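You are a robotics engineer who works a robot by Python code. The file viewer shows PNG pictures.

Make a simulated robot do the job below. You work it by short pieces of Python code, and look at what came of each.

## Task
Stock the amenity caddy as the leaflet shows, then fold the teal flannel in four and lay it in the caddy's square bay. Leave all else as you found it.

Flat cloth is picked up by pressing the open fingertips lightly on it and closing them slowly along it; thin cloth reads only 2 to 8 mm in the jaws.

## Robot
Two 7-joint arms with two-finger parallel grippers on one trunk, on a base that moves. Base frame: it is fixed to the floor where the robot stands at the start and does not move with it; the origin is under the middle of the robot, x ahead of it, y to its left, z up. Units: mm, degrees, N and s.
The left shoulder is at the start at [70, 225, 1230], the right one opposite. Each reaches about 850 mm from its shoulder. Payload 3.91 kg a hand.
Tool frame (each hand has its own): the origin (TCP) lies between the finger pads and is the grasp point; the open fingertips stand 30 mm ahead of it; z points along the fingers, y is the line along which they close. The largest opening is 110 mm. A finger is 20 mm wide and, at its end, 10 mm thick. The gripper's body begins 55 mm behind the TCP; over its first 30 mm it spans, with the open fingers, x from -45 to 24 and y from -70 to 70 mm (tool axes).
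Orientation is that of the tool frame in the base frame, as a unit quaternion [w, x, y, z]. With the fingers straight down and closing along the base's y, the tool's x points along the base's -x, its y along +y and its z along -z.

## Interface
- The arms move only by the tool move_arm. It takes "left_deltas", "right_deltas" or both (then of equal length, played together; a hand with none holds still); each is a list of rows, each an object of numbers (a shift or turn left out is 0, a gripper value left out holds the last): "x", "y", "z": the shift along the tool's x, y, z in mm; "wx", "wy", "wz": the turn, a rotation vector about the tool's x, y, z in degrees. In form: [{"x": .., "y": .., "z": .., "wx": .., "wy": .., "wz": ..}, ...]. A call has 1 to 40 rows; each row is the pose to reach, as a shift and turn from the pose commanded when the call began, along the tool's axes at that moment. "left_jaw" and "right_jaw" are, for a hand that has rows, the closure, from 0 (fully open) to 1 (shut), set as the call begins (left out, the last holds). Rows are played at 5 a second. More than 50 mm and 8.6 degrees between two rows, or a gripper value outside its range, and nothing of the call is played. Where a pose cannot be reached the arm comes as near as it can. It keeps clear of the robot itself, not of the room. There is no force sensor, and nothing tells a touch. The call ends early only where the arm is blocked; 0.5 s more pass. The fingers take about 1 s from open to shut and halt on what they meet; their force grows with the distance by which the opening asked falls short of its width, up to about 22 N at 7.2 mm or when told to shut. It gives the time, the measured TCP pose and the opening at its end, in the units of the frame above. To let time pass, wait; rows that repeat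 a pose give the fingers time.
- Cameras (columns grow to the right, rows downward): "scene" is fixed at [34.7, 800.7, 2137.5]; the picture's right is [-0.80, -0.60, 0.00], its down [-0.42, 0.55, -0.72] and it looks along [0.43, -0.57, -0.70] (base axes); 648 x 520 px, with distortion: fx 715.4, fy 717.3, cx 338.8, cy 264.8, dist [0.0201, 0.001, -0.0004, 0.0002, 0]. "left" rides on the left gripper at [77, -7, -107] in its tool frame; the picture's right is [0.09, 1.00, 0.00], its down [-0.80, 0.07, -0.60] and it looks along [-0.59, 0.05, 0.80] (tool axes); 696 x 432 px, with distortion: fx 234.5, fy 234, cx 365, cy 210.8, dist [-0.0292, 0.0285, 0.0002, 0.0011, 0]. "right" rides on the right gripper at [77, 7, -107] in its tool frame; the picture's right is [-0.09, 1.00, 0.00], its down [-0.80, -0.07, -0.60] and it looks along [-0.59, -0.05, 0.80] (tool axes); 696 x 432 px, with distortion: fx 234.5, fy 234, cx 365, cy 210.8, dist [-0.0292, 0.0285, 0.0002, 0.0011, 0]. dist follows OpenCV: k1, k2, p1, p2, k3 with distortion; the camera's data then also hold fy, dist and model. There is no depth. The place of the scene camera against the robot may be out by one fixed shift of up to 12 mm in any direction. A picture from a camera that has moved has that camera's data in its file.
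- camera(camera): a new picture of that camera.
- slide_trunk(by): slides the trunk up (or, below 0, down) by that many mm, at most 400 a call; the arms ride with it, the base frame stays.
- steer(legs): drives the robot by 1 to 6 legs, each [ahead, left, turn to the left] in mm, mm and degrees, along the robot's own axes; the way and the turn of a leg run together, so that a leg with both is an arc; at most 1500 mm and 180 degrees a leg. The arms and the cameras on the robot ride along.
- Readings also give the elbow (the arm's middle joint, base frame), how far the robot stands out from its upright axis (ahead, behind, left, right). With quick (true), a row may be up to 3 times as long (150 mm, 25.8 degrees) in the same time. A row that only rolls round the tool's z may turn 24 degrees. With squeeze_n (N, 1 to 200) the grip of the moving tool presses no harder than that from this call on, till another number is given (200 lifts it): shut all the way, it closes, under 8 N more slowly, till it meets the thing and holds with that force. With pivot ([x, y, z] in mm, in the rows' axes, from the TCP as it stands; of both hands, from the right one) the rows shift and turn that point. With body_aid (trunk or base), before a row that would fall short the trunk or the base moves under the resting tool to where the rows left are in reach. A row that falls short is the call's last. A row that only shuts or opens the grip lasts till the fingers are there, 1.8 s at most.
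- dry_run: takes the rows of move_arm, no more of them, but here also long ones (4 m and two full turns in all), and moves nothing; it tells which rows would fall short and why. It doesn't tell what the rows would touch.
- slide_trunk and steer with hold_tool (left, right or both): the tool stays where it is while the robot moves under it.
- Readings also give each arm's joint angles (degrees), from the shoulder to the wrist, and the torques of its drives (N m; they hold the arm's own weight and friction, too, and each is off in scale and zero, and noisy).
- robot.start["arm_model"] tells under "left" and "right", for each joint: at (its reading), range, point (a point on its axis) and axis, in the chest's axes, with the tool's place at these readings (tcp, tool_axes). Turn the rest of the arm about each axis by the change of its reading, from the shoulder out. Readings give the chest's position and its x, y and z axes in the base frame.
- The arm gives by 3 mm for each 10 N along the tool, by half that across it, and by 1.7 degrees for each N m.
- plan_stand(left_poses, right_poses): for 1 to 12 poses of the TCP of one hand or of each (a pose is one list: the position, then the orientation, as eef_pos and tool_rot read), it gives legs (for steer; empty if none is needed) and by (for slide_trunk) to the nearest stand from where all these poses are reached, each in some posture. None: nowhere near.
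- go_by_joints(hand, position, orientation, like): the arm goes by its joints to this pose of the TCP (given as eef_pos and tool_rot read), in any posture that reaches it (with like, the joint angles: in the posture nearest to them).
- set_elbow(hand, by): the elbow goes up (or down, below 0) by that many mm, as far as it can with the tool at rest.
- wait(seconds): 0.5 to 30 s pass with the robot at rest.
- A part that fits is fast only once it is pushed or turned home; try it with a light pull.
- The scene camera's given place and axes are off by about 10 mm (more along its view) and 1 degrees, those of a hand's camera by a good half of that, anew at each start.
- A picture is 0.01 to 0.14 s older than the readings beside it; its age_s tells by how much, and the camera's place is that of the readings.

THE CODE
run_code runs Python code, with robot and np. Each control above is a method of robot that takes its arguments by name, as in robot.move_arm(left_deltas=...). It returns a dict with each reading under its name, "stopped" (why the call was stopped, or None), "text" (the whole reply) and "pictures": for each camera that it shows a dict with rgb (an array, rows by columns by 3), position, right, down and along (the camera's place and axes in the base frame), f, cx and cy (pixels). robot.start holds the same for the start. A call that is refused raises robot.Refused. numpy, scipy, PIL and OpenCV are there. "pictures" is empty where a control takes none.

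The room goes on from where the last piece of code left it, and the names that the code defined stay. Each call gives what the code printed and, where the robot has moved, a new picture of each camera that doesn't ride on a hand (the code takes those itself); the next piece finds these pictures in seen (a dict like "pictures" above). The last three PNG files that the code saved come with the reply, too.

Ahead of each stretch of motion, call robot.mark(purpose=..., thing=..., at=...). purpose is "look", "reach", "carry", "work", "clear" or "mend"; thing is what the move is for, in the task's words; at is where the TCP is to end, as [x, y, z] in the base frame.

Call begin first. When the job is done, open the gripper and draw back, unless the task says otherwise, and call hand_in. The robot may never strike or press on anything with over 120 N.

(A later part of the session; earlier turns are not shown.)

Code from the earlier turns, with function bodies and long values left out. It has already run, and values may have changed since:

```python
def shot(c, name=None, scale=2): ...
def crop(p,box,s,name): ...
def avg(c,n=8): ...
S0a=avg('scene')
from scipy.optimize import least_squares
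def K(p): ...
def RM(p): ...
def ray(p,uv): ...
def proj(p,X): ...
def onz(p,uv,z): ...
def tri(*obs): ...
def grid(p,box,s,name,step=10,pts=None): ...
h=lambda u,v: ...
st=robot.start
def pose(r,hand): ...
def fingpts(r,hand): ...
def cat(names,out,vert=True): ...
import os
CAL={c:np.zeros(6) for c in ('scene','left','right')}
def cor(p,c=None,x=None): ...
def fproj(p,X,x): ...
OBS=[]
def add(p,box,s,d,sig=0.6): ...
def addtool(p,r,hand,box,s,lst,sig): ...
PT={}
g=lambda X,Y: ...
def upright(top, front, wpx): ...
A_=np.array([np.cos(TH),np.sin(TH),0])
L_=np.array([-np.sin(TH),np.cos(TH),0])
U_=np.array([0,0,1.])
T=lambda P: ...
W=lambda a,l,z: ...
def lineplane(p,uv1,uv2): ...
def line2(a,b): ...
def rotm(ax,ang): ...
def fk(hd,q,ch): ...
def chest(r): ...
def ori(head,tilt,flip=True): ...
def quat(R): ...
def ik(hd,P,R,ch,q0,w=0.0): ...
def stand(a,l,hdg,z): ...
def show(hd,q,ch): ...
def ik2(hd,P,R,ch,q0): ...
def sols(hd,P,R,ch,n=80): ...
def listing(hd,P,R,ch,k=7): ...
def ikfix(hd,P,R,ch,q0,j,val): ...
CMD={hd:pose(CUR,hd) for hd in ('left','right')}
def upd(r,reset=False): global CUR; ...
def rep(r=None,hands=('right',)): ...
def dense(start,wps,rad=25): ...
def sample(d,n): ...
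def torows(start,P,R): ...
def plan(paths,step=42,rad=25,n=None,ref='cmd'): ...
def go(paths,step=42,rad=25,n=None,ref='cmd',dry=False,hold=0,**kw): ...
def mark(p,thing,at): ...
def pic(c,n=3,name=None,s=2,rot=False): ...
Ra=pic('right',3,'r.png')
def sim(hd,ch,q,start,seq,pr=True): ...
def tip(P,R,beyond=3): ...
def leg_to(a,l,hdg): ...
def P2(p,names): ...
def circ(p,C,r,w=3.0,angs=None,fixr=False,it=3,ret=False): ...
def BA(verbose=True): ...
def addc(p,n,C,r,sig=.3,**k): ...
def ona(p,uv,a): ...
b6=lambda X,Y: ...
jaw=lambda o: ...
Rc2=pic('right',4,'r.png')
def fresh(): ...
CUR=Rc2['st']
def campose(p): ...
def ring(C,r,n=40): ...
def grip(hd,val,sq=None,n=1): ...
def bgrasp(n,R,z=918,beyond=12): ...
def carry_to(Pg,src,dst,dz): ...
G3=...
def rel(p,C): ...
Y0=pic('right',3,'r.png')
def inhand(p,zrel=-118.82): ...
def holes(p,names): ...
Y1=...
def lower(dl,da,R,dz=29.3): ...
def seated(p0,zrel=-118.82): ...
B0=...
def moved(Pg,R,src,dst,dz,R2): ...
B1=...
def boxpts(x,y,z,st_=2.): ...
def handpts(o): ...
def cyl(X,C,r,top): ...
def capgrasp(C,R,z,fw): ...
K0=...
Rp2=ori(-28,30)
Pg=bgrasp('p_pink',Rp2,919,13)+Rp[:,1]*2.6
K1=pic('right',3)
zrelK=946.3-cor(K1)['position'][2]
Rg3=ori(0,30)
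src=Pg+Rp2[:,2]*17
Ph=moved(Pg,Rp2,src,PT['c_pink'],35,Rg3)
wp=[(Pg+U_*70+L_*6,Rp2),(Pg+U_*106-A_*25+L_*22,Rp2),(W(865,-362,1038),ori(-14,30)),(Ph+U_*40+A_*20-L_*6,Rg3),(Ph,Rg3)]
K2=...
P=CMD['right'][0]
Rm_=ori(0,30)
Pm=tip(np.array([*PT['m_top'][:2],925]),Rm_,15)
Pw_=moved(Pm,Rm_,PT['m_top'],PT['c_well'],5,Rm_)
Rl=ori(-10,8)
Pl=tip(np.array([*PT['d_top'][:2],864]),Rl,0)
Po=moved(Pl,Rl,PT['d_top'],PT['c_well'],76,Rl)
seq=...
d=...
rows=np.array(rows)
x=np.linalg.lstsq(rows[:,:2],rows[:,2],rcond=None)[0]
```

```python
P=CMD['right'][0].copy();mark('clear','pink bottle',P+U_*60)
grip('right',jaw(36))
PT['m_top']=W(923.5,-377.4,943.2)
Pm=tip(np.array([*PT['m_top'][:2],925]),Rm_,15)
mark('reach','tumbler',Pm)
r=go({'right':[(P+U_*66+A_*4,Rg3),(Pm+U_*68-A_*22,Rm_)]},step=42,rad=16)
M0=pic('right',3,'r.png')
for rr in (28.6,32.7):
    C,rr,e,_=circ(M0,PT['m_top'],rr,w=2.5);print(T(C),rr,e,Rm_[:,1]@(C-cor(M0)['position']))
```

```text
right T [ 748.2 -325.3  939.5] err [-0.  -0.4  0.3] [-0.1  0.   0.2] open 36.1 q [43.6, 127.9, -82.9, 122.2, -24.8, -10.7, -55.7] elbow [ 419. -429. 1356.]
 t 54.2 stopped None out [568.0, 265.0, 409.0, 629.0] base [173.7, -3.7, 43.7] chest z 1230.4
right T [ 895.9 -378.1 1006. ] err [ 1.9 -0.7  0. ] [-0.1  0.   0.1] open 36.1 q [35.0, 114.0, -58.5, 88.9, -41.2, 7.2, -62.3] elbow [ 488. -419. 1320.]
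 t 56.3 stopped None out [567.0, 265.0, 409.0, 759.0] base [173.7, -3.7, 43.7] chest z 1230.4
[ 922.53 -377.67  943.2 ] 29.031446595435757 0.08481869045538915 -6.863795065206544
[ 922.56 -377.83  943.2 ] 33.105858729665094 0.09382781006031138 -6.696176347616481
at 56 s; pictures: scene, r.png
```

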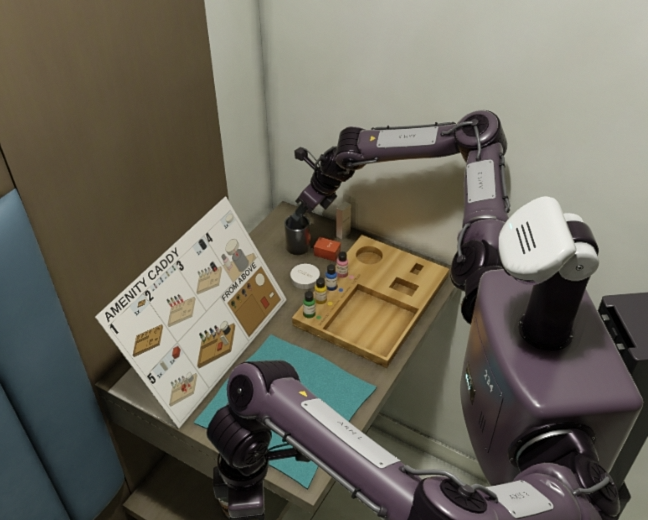

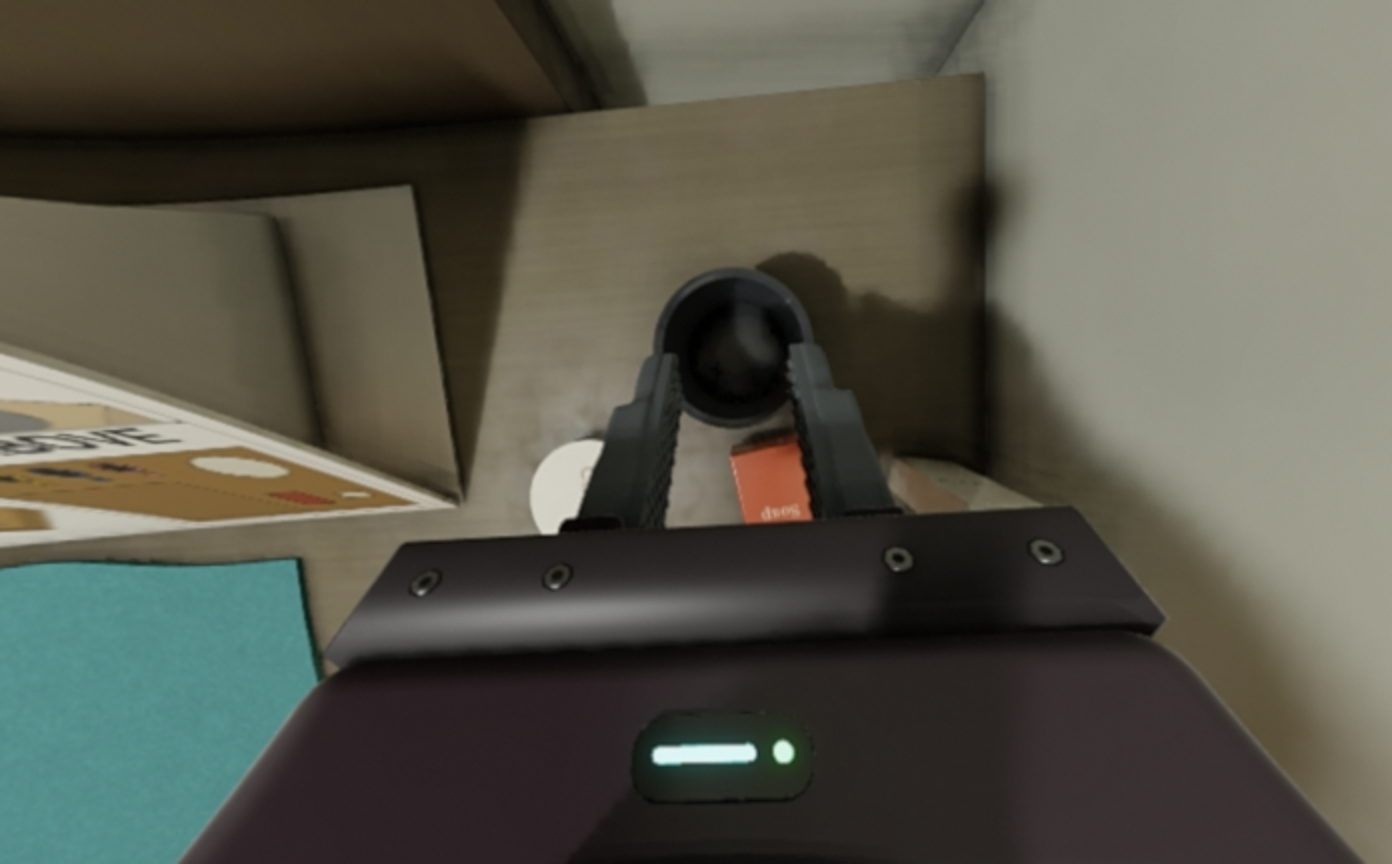

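```python
PT['m_top']=W(922.6,-377.6,943.2)
Pm=tip(np.array([*PT['m_top'][:2],925]),Rm_,15)-A_*.8+L_*.3
r=go({'right':[(Pm+U_*52,Rm_),(Pm,Rm_)]},n=9,rad=10,right_jaw=jaw(82))
M1=pic('right',3);zrelM=943.8-cor(M1)['position'][2]
C,rr,e,uv=circ(M1,PT['m_top'],28.8,w=4);print(T(C),rr,e,rel(M1,C),uv)
if abs(rel(M1,C)[1]-6.3)<3:
    grip('right',1,20)
    Ph=moved(Pm,Rm_,PT['m_top'],PT['c_well'],35,Rm_);mark('carry','tumbler',Ph-U_*30)
    if 58<CUR['right_opening']<69:
        r=go({'right':[(Pm+U_*42,Rm_),(Pm+W(-75,-10,52),Rm_),(Ph+W(45,5,15),Rm_),(Ph,Rm_)]},step=34,rad=16)
        M2=pic('right',4,'r.png');grid(M2,(200,100,600,270),4,'a.png',20)
```

```text
right T [ 915.3 -379.4  938. ] err [ 1.  -2.1  0. ] [-0.1  0.2  0.1] open 82.2 q [30.8, 105.0, -60.9, 81.2, -34.8, 4.9, -63.9] elbow [ 520. -409. 1285.]
 t 58.5 stopped None out [568.0, 265.0, 409.0, 785.0] base [173.7, -3.7, 43.7] chest z 1230.4
[ 922.58 -376.73  943.2 ] 28.61721372105039 0.044086251744479554 [ -12.56    7.06 -124.37] [362.98 206.25]
right T [ 915.3 -378.   936.7] err [ 1.  -0.7 -1.3] [-0.1 -0.1  0.1] open 65.6 q [30.7, 105.1, -61.1, 81.6, -34.3, 4.5, -63.7] elbow [ 520. -412. 1286.]
 t 59.7 stopped None out [568.0, 265.0, 409.0, 778.0] base [173.7, -3.7, 43.7] chest z 1230.4
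right T [ 726.9 -419.8  972.1] err [ 1.8  0.6 -0.9] [0.  0.  0.2] open 65.6 q [44.6, 139.3, -89.9, 116.6, -18.7, 4.1, -64.9] elbow [ 368. -421. 1384.]
 t 62.3 stopped None out [568.0, 265.0, 408.0, 699.0] base [173.7, -3.7, 43.7] chest z 1230.5
at 62 s; pictures: scene, r.png, a.png
```

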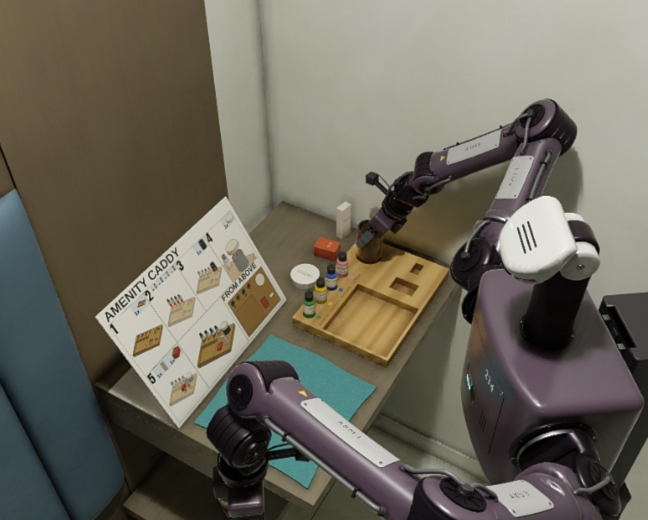

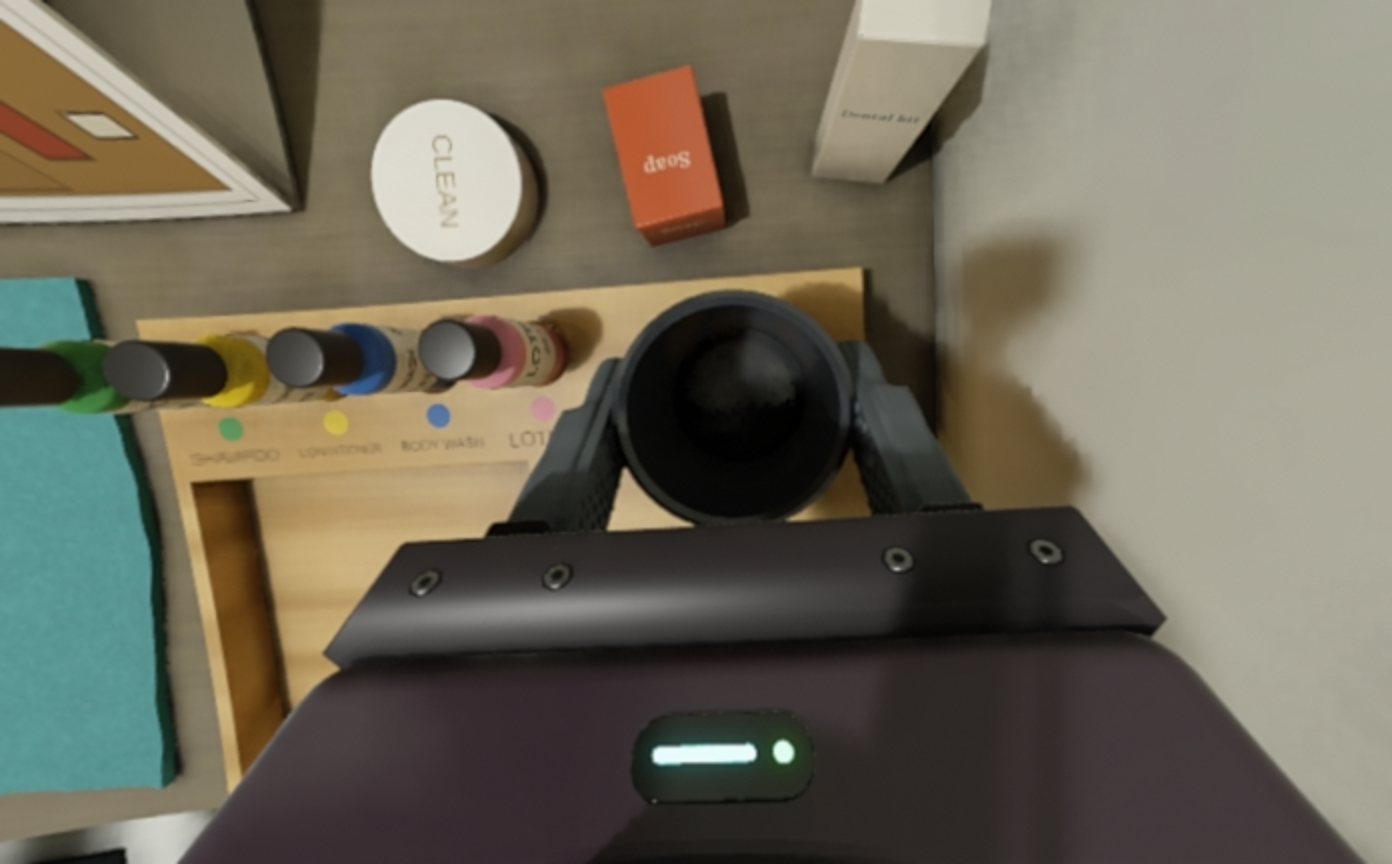

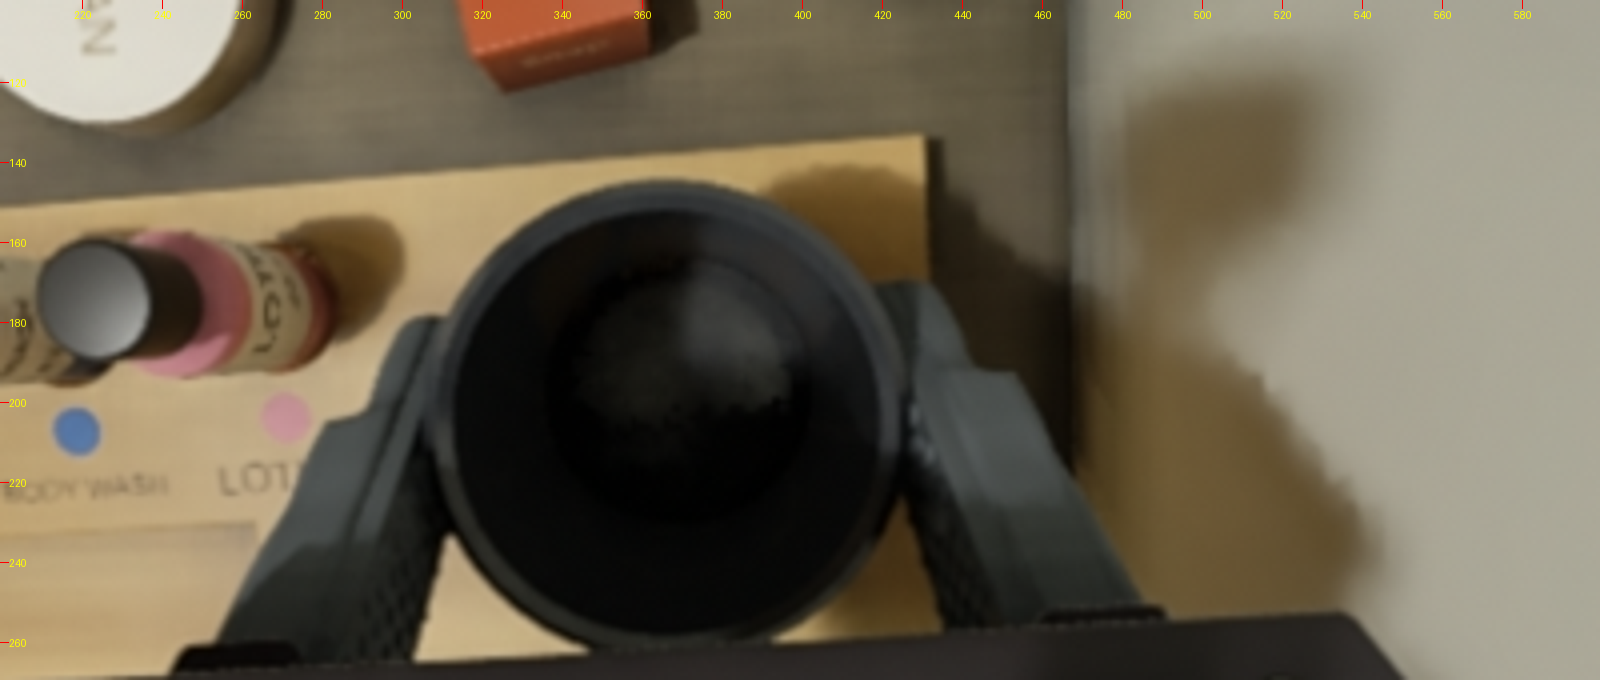

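```python
def gam(p,g=.5):
    q=dict(p);q['rgb']=(255*(p['rgb']/255.)**g).astype(np.uint8);return q
for p in (M1,M2):
    zc=cor(p)['position'][2]+zrelM
    C,rr,e,uv=circ(gam(p),onz(cor(p),(365,205.5),zc),28.6,w=3.5);print('rim',T(C),rel(p,C),rr,e,uv)
    C2,r2,e2,uv2=circ(gam(p),[C[0],C[1],zc-77],28,w=3);print('floor',T(C2),rel(p,C2),r2,e2,uv2)
d=holes(M2,['pinkdot','bluedot','yellowdot','greendot'])
print('corner',T(onz(cor(M2),(200+925/4-.5,100+134/4-.5),885.3)),T(PT['c_fr']),'K2',T(onz(cor(K2),(200+1360/4-.5,120+135/4-.5),885.3)),T(circ(K2,PT['c_well'],34,w=2.5,angs=np.arange(-110,110,5))[0]), T(PT['c_well']))
grid(gam(M1),(295,135,440,275),6,'1.png',10);grid(gam(M2),(295,135,440,275),6,'2.png',10);cat(['1.png','2.png'],'a.png',False)
for n in '12':os.remove(n+'.png')
```

```text
rim [ 922.64 -376.8   943.8 ] [ -12.5     6.99 -123.77] 28.359100902694934 0.05550782735965676 [363.04 206.25]
floor [ 922.77 -376.77  866.8 ] [ -12.36    7.02 -200.77] 28.213434781253785 0.3316509905406413 [367.43 196.78]
rim [ 734.03 -420.54  979.33] [ -11.97    5.45 -123.77] 28.37432262131977 0.05350007342440044 [365.8  206.56]
floor [ 734.08 -420.3   902.33] [ -11.93    5.68 -200.77] 28.43019797949344 0.21639018544155775 [368.9  197.66]
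pinkdot [-0.36  0.67] 6.02 0.1
bluedot [-0.37  0.63] 5.8 0.09
yellowdot [-0.46  0.67] 6.02 0.02
greendot [-0.45  0.45] 5.73 0.09
corner [ 787.46 -478.71  885.3 ] [ 787.77 -479.24  885.27] K2 [ 786.58 -479.16  885.3 ] [ 732.11 -420.88  885.27] [ 733.38 -420.75  885.27]
at 62 s; pictures: a.png
```

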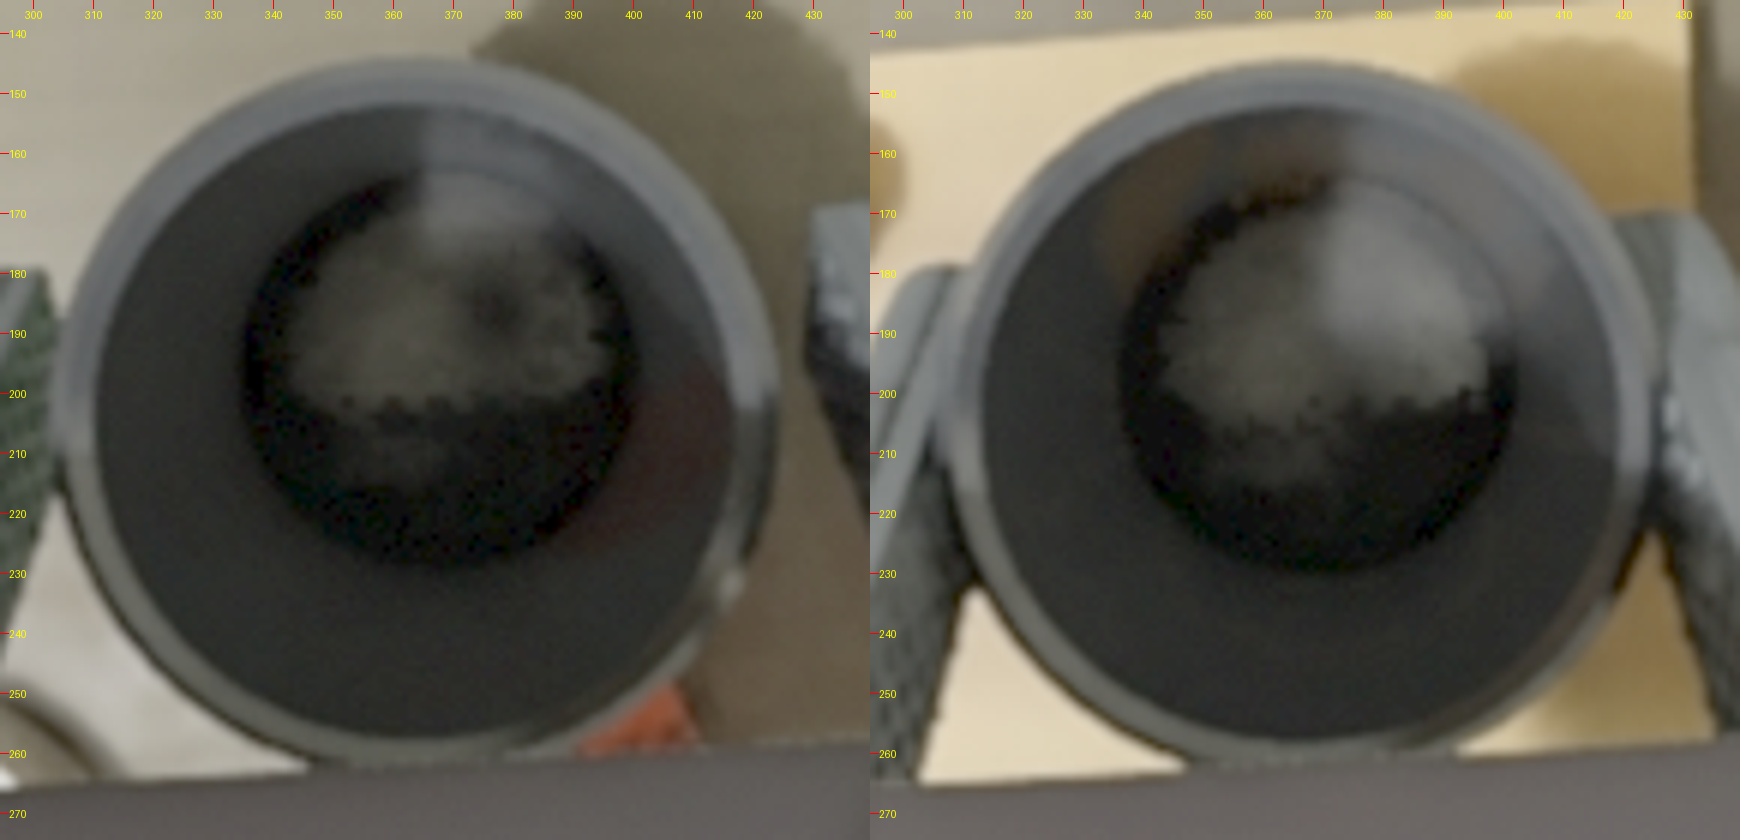

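```python
P=CMD['right'][0]+W(-1,0,0)
r=go({'right':[(P-U_*4,Rm_),(P-U_*30,Rm_)]},n=7,rad=2)
M3=pic('right',3);zc=cor(M3)['position'][2]+zrelM
C,rr,e,uv=circ(gam(M3),onz(cor(M3),(365.8,206.5),zc),28.4,w=3.5);print('rim',T(C),rel(M3,C),rr,e,uv)
ok=np.linalg.norm(uv-[365.8,206.56])<2.5 and abs(rr-28.37)<.3 and (pose(CUR,'right')[0]-CMD['right'][0])[2]<2.8
print(ok)
if ok:
    P=CMD['right'][0].copy();mark('clear','tumbler',P+U_*60)
    grip('right',jaw(86))
    M4=pic('right',3)
    Rl=ori(-5,8);Pl=tip(np.array([*PT['d_top'][:2],864]),Rl,0)
    mark('reach','tumbler lid',Pl)
    r=go({'right':[(P+U_*70,Rm_),(Pl+U_*118-A_*12-L_*15,Rl),(Pl+U_*45,Rl)]},step=42,rad=18)
    D0=pic('right',3,'r.png')
    C,rr,e,uv=circ(D0,PT['d_top'],36.6,w=3);print('lid',T(C),rr,e,Rl[:,1]@(C-cor(D0)['position']),T(PT['d_top']))
```

```text
right T [ 725.5 -420.2  943.2] err [1.4 0.3 0.2] [-0.1 -0.1  0.1] open 65.6 q [45.1, 135.5, -94.3, 115.0, -15.2, 1.4, -66.2] elbow [ 380. -426. 1370.]
 t 64.2 stopped None out [567.0, 265.0, 409.0, 699.0] base [173.7, -3.7, 43.7] chest z 1230.5
rim [ 732.01 -421.41  951.73] [ -12.07    5.56 -123.77] 28.38393079264388 0.0549432179463345 [365.75 206.59]
True
right T [ 724.5 -421.1  942.6] err [ 0.5 -0.6 -0.4] [-0.1  0.   0.1] open 86.1 q [45.1, 135.4, -94.4, 114.9, -15.2, 1.3, -66.1] elbow [ 382. -427. 1369.]
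 t 65.1 stopped None out [568.0, 265.0, 408.0, 707.0] base [173.7, -3.7, 43.7] chest z 1230.5
right T [ 840.4 -288.1  940.3] err [ 0.5 -1.8  1.6] [-0.  -0.   0.2] open 86.1 q [1.1, 106.6, -25.4, 89.8, -59.4, 11.1, -47.5] elbow [ 551. -382. 1311.]
 t 68.0 stopped None out [568.0, 265.0, 409.0, 681.0] base [173.7, -3.7, 43.7] chest z 1229.2
lid [ 841.56 -286.48  875.01] 36.50358057292617 0.09279480126662065 -6.036444399900865 [ 844.09 -286.73  875.01]
at 68 s; pictures: scene, r.png
```

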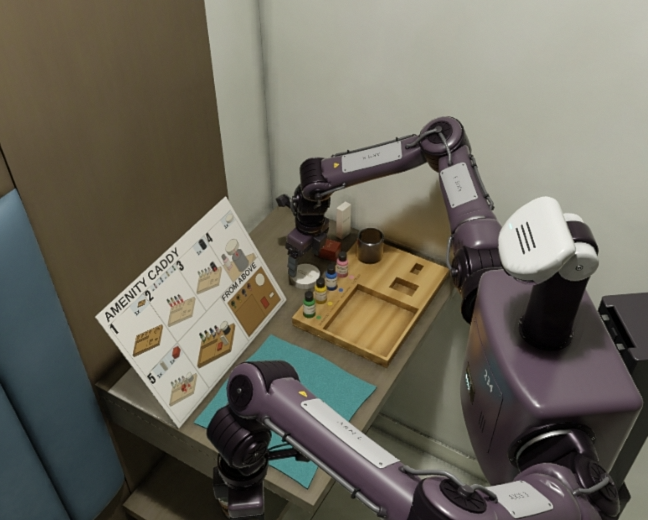

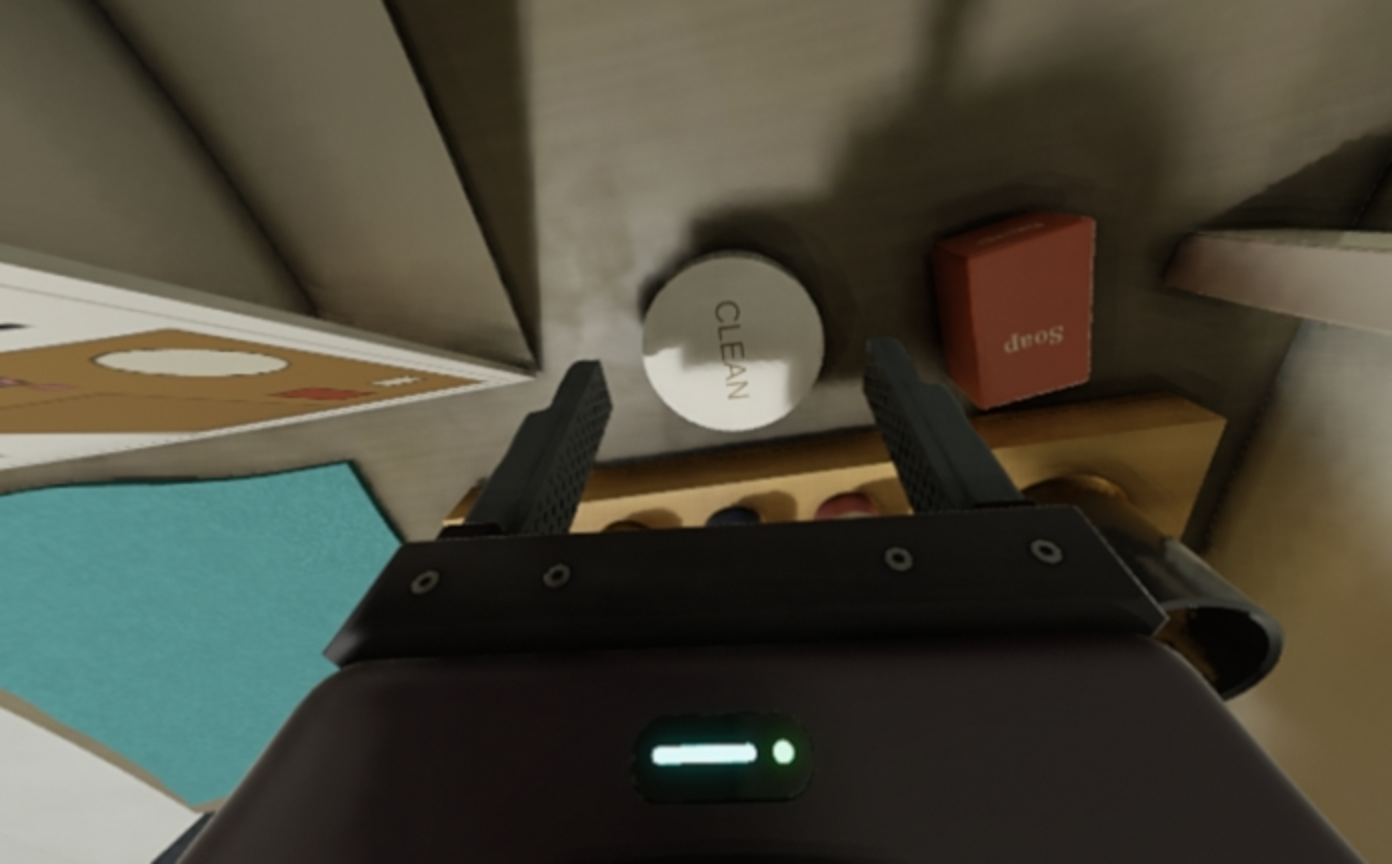

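```python
addc(D0,'d_top',PT['d_top']-2*A_,36.6,.3);addc(M2,'d_top',PT['d_top'],36.6,.3);addc(K2,'d_top',PT['d_top'],36.6,.3)
add(D0,(0,0),2,dict(c_fr=(1227,421),t_leaf=(536,374),f_fr=(347,462),s_fl=(968,257),s_fr=(1096,218),s_nr=(1089,383),s_nl=(984,410),t_sfl=(933,243)),.6)
add(M2,(0,0),2,dict(c_fr=(862,267),c_fl=(136,320),t_leaf=(293,210),f_fr=(76,278),s_fl=(603,89),s_fr=(690,65),s_nr=(724,205),s_nl=(634,227),t_snl=(652,246),t_knl=(811,177),t_knr=(883,183),k_nl=(858,39),k_nr=(985,44),c_bfl=(191,482),c_bfr=(528,461)),.6)
add(K2,(0,0),2,dict(c_fr=(1080,307),c_fl=(337,361),t_leaf=(472,245),f_fr=(271,319),s_fl=(822,126),s_fr=(919,101),s_nr=(943,246),s_nl=(845,270),t_knl=(1008,211),t_knr=(1080,217),k_nl=(1221,80),c_bfl=(377,522)),.6)
addc(M2,'c_pdot',PT['c_pdot'],6,.3,w=2);addc(G3,'c_pdot',PT['c_pdot'],6,.3,w=2);addc(Y1,'c_pdot',PT['c_pdot'],6,.3,w=2)
addc(K2,'c_well',PT['c_well'],34.3,.3,angs=np.arange(-110,110,5))
OBS[:]=[o for o in OBS if not(isinstance(o[1],str) and o[1]=='m_top')]
sd=BA()
for n in PT:
    if n[:2] in('d_','s_','k_') or n[:3] in('c_k','c_s','c_b','t_k') or n in('c_fr','c_well','c_pdot'):print(n,T(PT[n]).round(1),sd[n].round(1))
C,rr,e,uv=circ(gam(M4),onz(cor(M4),(365.8,206.5),949),28.4,w=3.5);print('rim',T(C),rr,e,uv)
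print('M4 dots',holes(M4,['pinkdot','bluedot']))
C,rr,e,uv=circ(D0,PT['d_top'],36.6,w=3);print('lid',T(C),rr,e,Rl[:,1]@(C-cor(D0)['position']),T(PT['d_top']))
grid(M4,(200,100,600,270),4,'a.png',20)
```

```text
right d_top [ 841.6 -286.5  875. ] D 73.0 res 0.09
right d_top [ 843.6 -286.8  875. ] D 73.0 res 0.09
right d_top [ 842.8 -286.4  875. ] D 73.3 res 0.09
right c_pdot [ 733.  -326.4  885.3] D 12.0 res 0.10
right c_pdot [ 732.9 -327.7  885.3] D 12.1 res 0.08
right c_pdot [ 733.5 -326.9  885.3] D 12.1 res 0.09
right c_well [ 732.1 -420.9  885.3] D 69.0 res 0.09
{'scene': array([-0.36, -7.67,  3.47, -0.15, -0.37,  0.19]), 'left': array([ 0.24, -1.21, 12.07, -0.2 , -0.03,  0.1 ]), 'right': array([-1.46, -4.58, -1.16,  0.21, -0.18,  0.34])} {'c': (886.2, 0.8), 'd': (876.1, 0.9), 'f': (863.4, 0.9), 'k': (958.0, 1.0), 'm': (943.3, 1.5), 'p': (946.6, 1.1), 's': (892.2, 0.9), 't': (860.6, 0.9)} rms 0.6873558799175266
  resid scene t_leaf [0.02 1.55]
  resid right t_leaf [-1.64 -0.91]
  resid right t_leaf [-1.71 -0.08]
  resid right s_nl [-1.83  0.34]
  resid right t_leaf [1.67 0.21]
  resid right s_nl [ 2.51 -0.79]
c_bfl [ 707.2 -145.5  886.2] [0.6 0.7]
c_bfr [ 707.8 -315.4  886.2] [0.6 0.6]
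c_blue [ 758.9 -274.2  886.2] [0.5 0.4]
c_bnl [ 541.8 -145.6  886.2] [0.7 0.8]
c_bnr [ 542.  -315.   886.2] [0.6 0.7]
c_fr [ 786.9 -478.6  886.2] [0.6 0.6]
c_kfl [ 616.4 -417.   886.2] [0.7 0.8]
c_kfr [ 617.  -455.8  886.2] [0.7 0.8]
c_knl [ 594.6 -417.2  886.2] [0.6 0.7]
c_knr [ 595.  -455.8  886.2] [0.7 0.8]
c_pdot [ 732.8 -326.7  886.2] [0.5 0.5]
c_sfl [ 636.3 -343.1  886.2] [0.7 0.7]
c_sfr [ 636.9 -385.7  886.2] [0.8 0.8]
c_snl [ 574.5 -343.4  886.2] [0.7 0.7]
c_snr [ 575.  -385.7  886.2] [0.7 0.7]
c_well [ 732.8 -420.5  886.2] [0.5 0.5]
k_fl [ 856.7 -465.   958. ] [0.7 0.8]
k_fr [ 850.6 -500.6  958. ] [0.7 0.8]
k_nl [ 837.3 -462.4  958. ] [0.6 0.7]
k_nr [ 831.7 -497.4  958. ] [0.7 0.7]
d_top [ 843.3 -286.6  876.1] [0.5 0.5]
s_fl [ 868.7 -369.8  892.2] [0.6 0.5]
s_fr [ 874.7 -408.9  892.2] [0.6 0.6]
s_nl [ 809.8 -378.9  892.2] [0.6 0.6]
s_nr [ 816.3 -418.5  892.2] [0.6 0.6]
t_kfl [ 855.6 -464.8  860.6] [0.9 0.9]
t_knl [ 837.4 -461.8  860.6] [0.7 0.7]
t_knr [ 831.4 -495.6  860.6] [0.7 0.8]
rim [ 730.68 -421.09  949.  ] 28.775014256439526 0.06206313814863229 [365.89 207.33]
pinkdot [-1.45  0.38] 6.0 0.18
bluedot [-1.34  0.24] 5.78 0.01
M4 dots [-1.42  0.14  0.  ]
lid [ 841.82 -286.52  876.1 ] 36.4264517840312 0.08442977861866297 -6.0771184723093965 [ 843.33 -286.63  876.1 ]
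at 68 s; pictures: a.png
```

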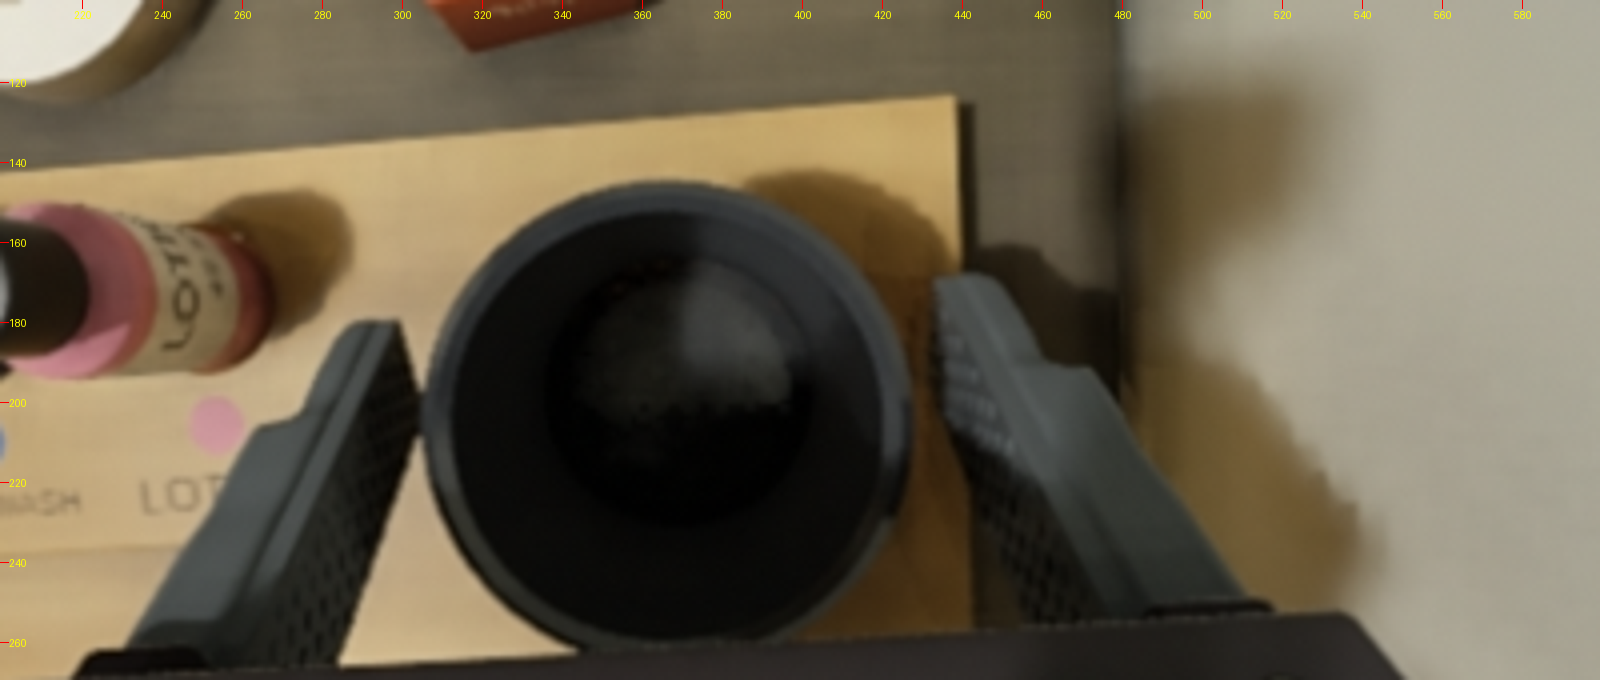

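```python
PT['m_top']=W(732.1,-421.3,950.4)
Pl=tip(np.array([*PT['d_top'][:2],864.8]),Rl,0)-A_*.7
r=go({'right':[(Pl,Rl)]},n=4)
D1=pic('right',3);C1,rr,e,uv=circ(D1,PT['d_top'],36.5,w=4);print('lid',T(C1),rr,e,uv,Rl[:,1]@(C1-cor(D1)['position']))
grip('right',1,12)
Ph=moved(Pl,Rl,PT['d_top'],PT['m_top'],98,Rl);mark('carry','tumbler lid',Ph-U_*20)
if 68<CUR['right_opening']<76:
    r=go({'right':[(Pl+U_*60-L_*4,Rl),(Pl+W(-15,-35,112),Rl),(Ph+W(22,25,14),Rl),(Ph,Rl)]},step=34,rad=16)
    D2=pic('right',4,'r.png')
    S=pic('scene',4);grid(S,(330,200,410,280),10,'a.png',10)
```

```text
right T [ 839.4 -288.4  894.3] err [ 0.9 -2.1 -0.2] [-0.  -0.1  0.2] open 86.1 q [-3.6, 101.2, -23.7, 87.5, -56.7, 6.9, -49.0] elbow [ 554. -385. 1279.]
 t 69.3 stopped None out [568.0, 265.0, 409.0, 681.0] base [173.7, -3.7, 43.7] chest z 1229.2
lid [ 842.31 -287.14  876.1 ] 36.40501879793708 0.06906609122255247 [363.63 197.01] -7.070449007305194
right T [ 839.  -287.6  893.2] err [ 0.5 -1.3 -1.3] [-0.2  0.2 -0.1] open 72.6 q [-4.4, 100.5, -22.0, 86.8, -58.0, 6.5, -49.5] elbow [ 556. -386. 1277.]
 t 70.6 stopped None out [568.0, 265.0, 409.0, 681.0] base [173.7, -3.7, 43.7] chest z 1229.3
right T [ 726.1 -422.   993. ] err [-1.1 -1.1  0.5] [-0.3  0.2  0.1] open 72.6 q [30.9, 132.6, -69.5, 104.9, -44.8, 22.8, -56.2] elbow [ 428. -406. 1397.]
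 t 73.2 stopped None out [568.0, 265.0, 408.0, 721.0] base [173.7, -3.7, 43.7] chest z 1229.3
at 73 s; pictures: scene, r.png, a.png
```

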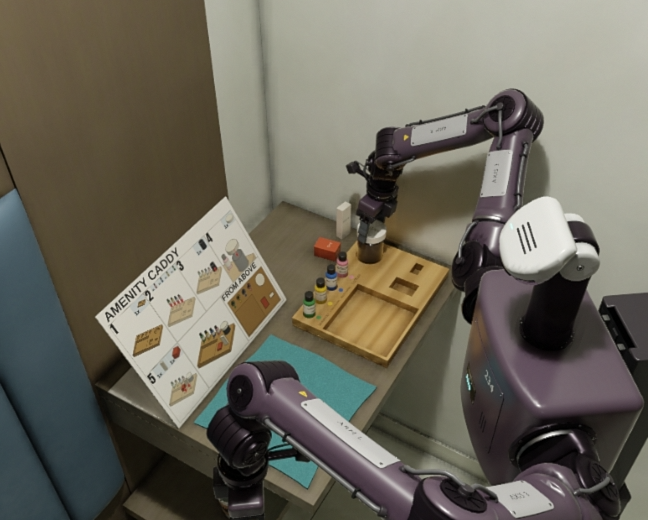

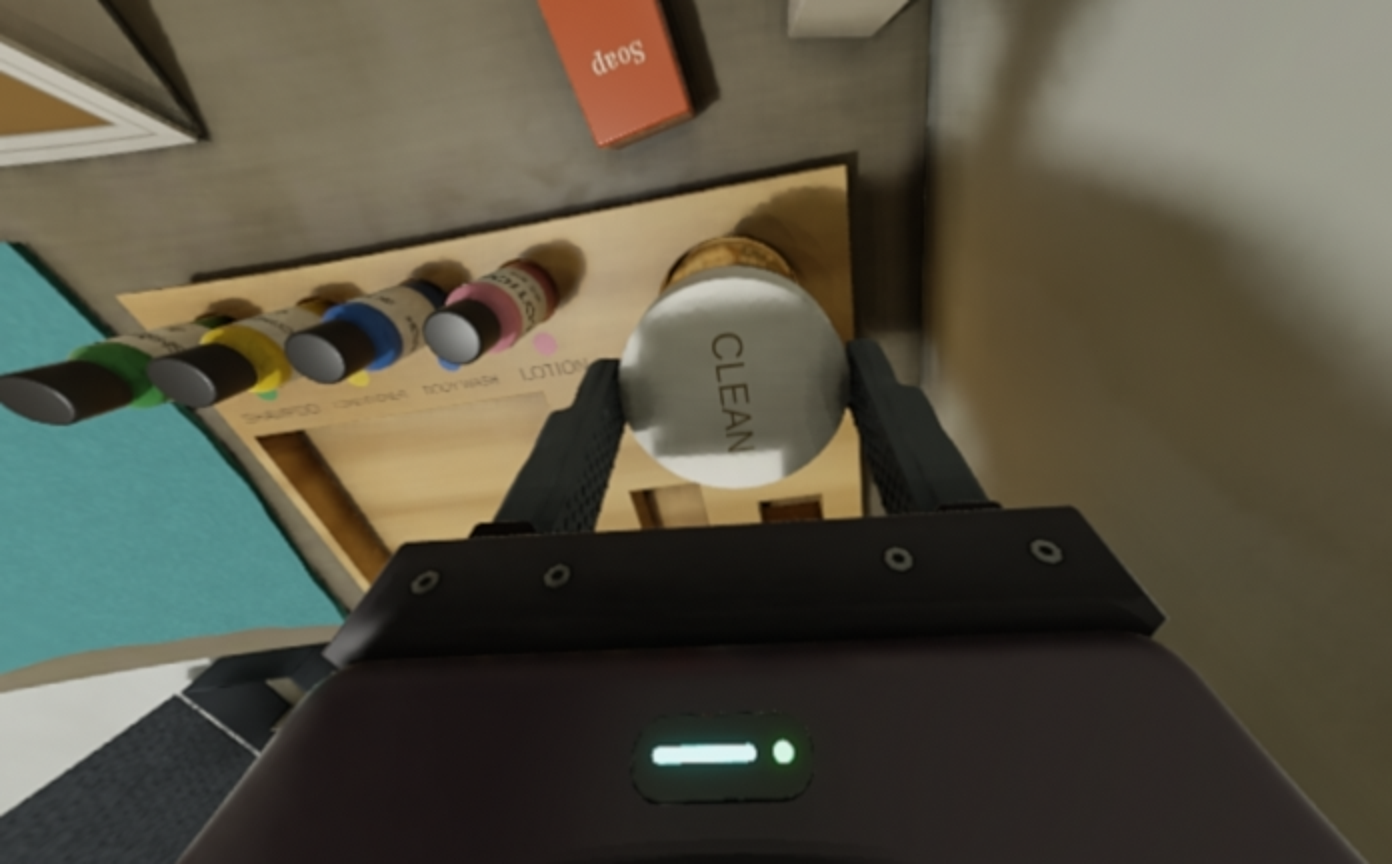

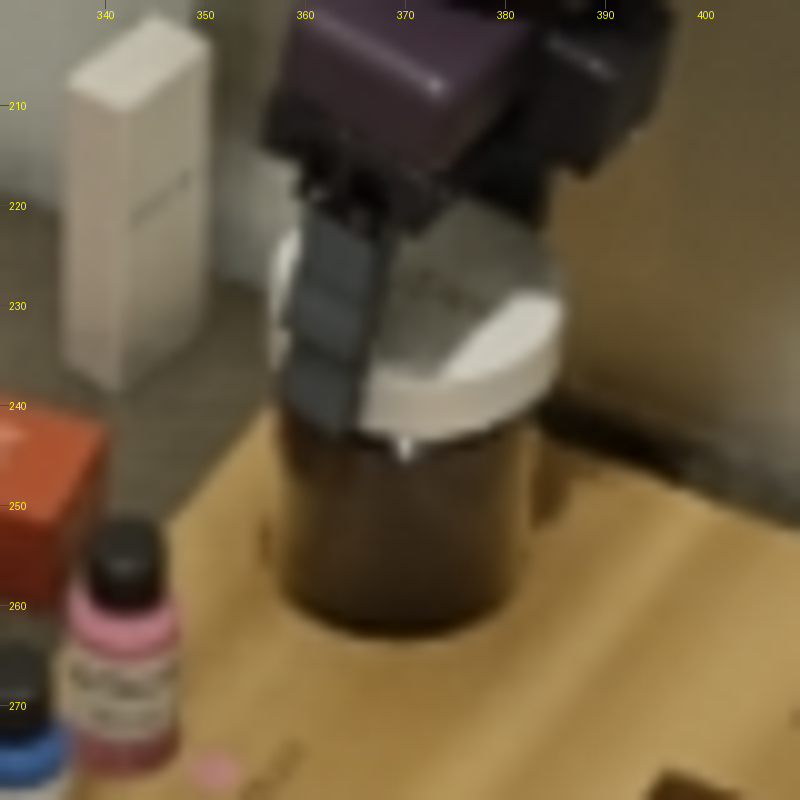

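```python
def pnp(p,obs,sig=.5):
    X=np.array([PT[n] if isinstance(n,str) else n for n,uv in obs]);UV=np.array([uv for n,uv in obs]);c=CAL[p['cam']]
    f=least_squares(lambda d:np.r_[((fproj(p,X,c+d)-UV)/sig).ravel(),d/np.array([.8,.8,.8,.13,.13,.13])],np.zeros(6),loss='soft_l1',f_scale=2)
    print('pnp',f.x,'res',(f.fun[:-6]*sig).round(1))
    q=cor(p,x=c+f.x);q['cam']='none';q.pop('_R',None);return q
CAL_NONE=np.zeros(6)
_cor=cor
def cor(p,c=None,x=None):
    return p if p.get('cam')=='none' else _cor(p,c,x)
obs=[('c_fr',h(846,165)),('c_fl',h(116,295)),('c_bfl',h(255,437)),('c_bfr',h(546,392)),('c_sfl',h(629,492)),('c_sfr',h(700,483)),('c_kfl',h(760,503)),('c_kfr',h(821,496)),('c_pdot',circ(D2,PT['c_pdot'],6,w=2)[3]),('s_nl',h(600,146)),('s_nr',h(693,112)),('t_knl',h(788,37)),('t_knr',h(872,37))]
D2p=pnp(D2,obs)
for p in (D2,D2p):
  for z in (972,974,976):
    C,rr,e,uv=circ(p,onz(cor(p),(366.5,197),z),36.5,w=3,angs=np.r_[-60:60:5,120:240:5]);print(z,T(C),rr,e,uv)
print('D1',circ(D1,PT['d_top'],36.5,w=4,angs=np.r_[-60:60:5,120:240:5])[1:],cor(D1)['position'][2],cor(D2)['position'][2],D2p['position'][2])
C,rr,e,uv=circ(D2p,PT['c_well'],34.4,w=1.5,angs=np.r_[-45:45:4],fixr=True);print('well',T(C),e)
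grid(D2,(290,70,450,260),7,'a.png',20,proj(D2p,np.vstack([ring(PT['c_well'],34.4),ring([*PT['m_top'][:2],886],32.7)])))
```

```text
pnp [-0.73 -1.44 -1.2  -0.21  0.04  0.07] res [ 0.9 -0.   0.1 -0.1 -0.1 -0.1 -1.4 -0.2  0.5  0.2  0.  -0.2 -1.   0.2  1.  -0.8  1.3  0.1 -0.8  1.1 -0.8 -1.2  0.5  0.1 -0.3  0.2]
972 [ 727.27 -421.5   972.  ] 37.168275342013224 0.07475246355375731 [366.21 197.33]
974 [ 728.21 -421.66  974.  ] 36.62626628191588 0.07772969383027117 [366.21 197.33]
976 [ 729.15 -421.84  976.  ] 36.0813179569412 0.07901566406032146 [366.23 197.33]
972 [ 729.7  -421.03  972.  ] 37.145811353686746 0.06815378272472472 [366.17 197.29]
974 [ 730.63 -421.2   974.  ] 36.60264848654049 0.0673459470952622 [366.17 197.29]
976 [ 731.56 -421.36  976.  ] 36.06117806724373 0.06542095138260962 [366.16 197.3 ]
D1 (np.float64(36.4404009273614), np.float64(0.04611411166042245), array([363.58, 197.06])) 1009.9589555091521 1108.6315110353755 1108.9960113421762
well [ 733.47 -419.82  886.18] 0.15239880898256786
at 73 s; pictures: a.png
```

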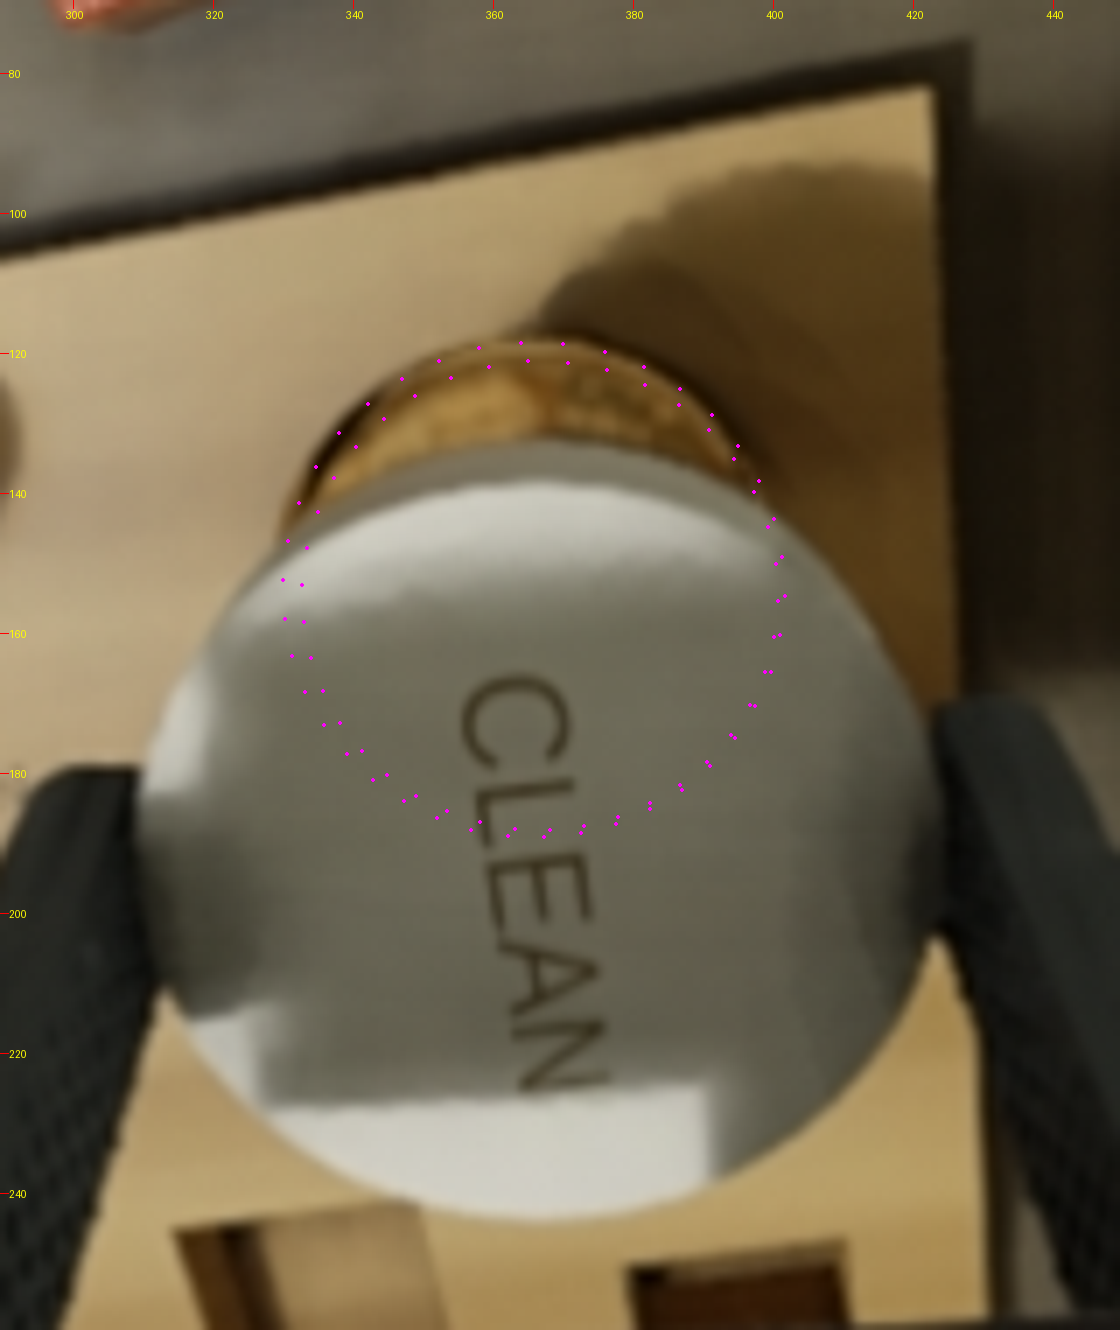

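```python
P=CMD['right'][0]+W(1.6,.3,0)
tq0=np.array(CUR['right_joint torques'])
r=go({'right':[(P-U_*4,Rl),(P-U_*21.8,Rl)]},n=6,rad=2)
D3=pic('right',3)
C,rr,e,uv=circ(D3,onz(cor(D3),(366.2,197.3),953),36.5,w=3,angs=np.r_[-60:60:5,120:240:5]);print(T(C),rr,e,uv,cor(D3)['position'][2],np.array(r['right_joint torques'])-tq0)
grid(D3,(290,70,450,260),5,'1.png',20);S=pic('scene',4);grid(S,(330,200,410,280),11,'2.png',10);cat(['1.png','2.png'],'a.png',False)
for n in '12':os.remove(n+'.png')
```

```text
right T [ 728.5 -420.7  971.3] err [-0.3 -0.1  0.6] [-0.3  0.2  0.1] open 72.6 q [30.7, 129.9, -71.4, 104.0, -42.9, 20.6, -55.9] elbow [ 440. -406. 1383.]
 t 74.8 stopped None out [568.0, 265.0, 408.0, 723.0] base [173.7, -3.7, 43.7] chest z 1229.3
[ 730.89 -422.2   953.  ] 36.49454186483535 0.07336539128056074 [366.33 197.3 ] 1087.2308513367566 [ 1.42  0.18 -0.33  0.26  0.04  0.   -0.03]
at 75 s; pictures: scene, a.png
```

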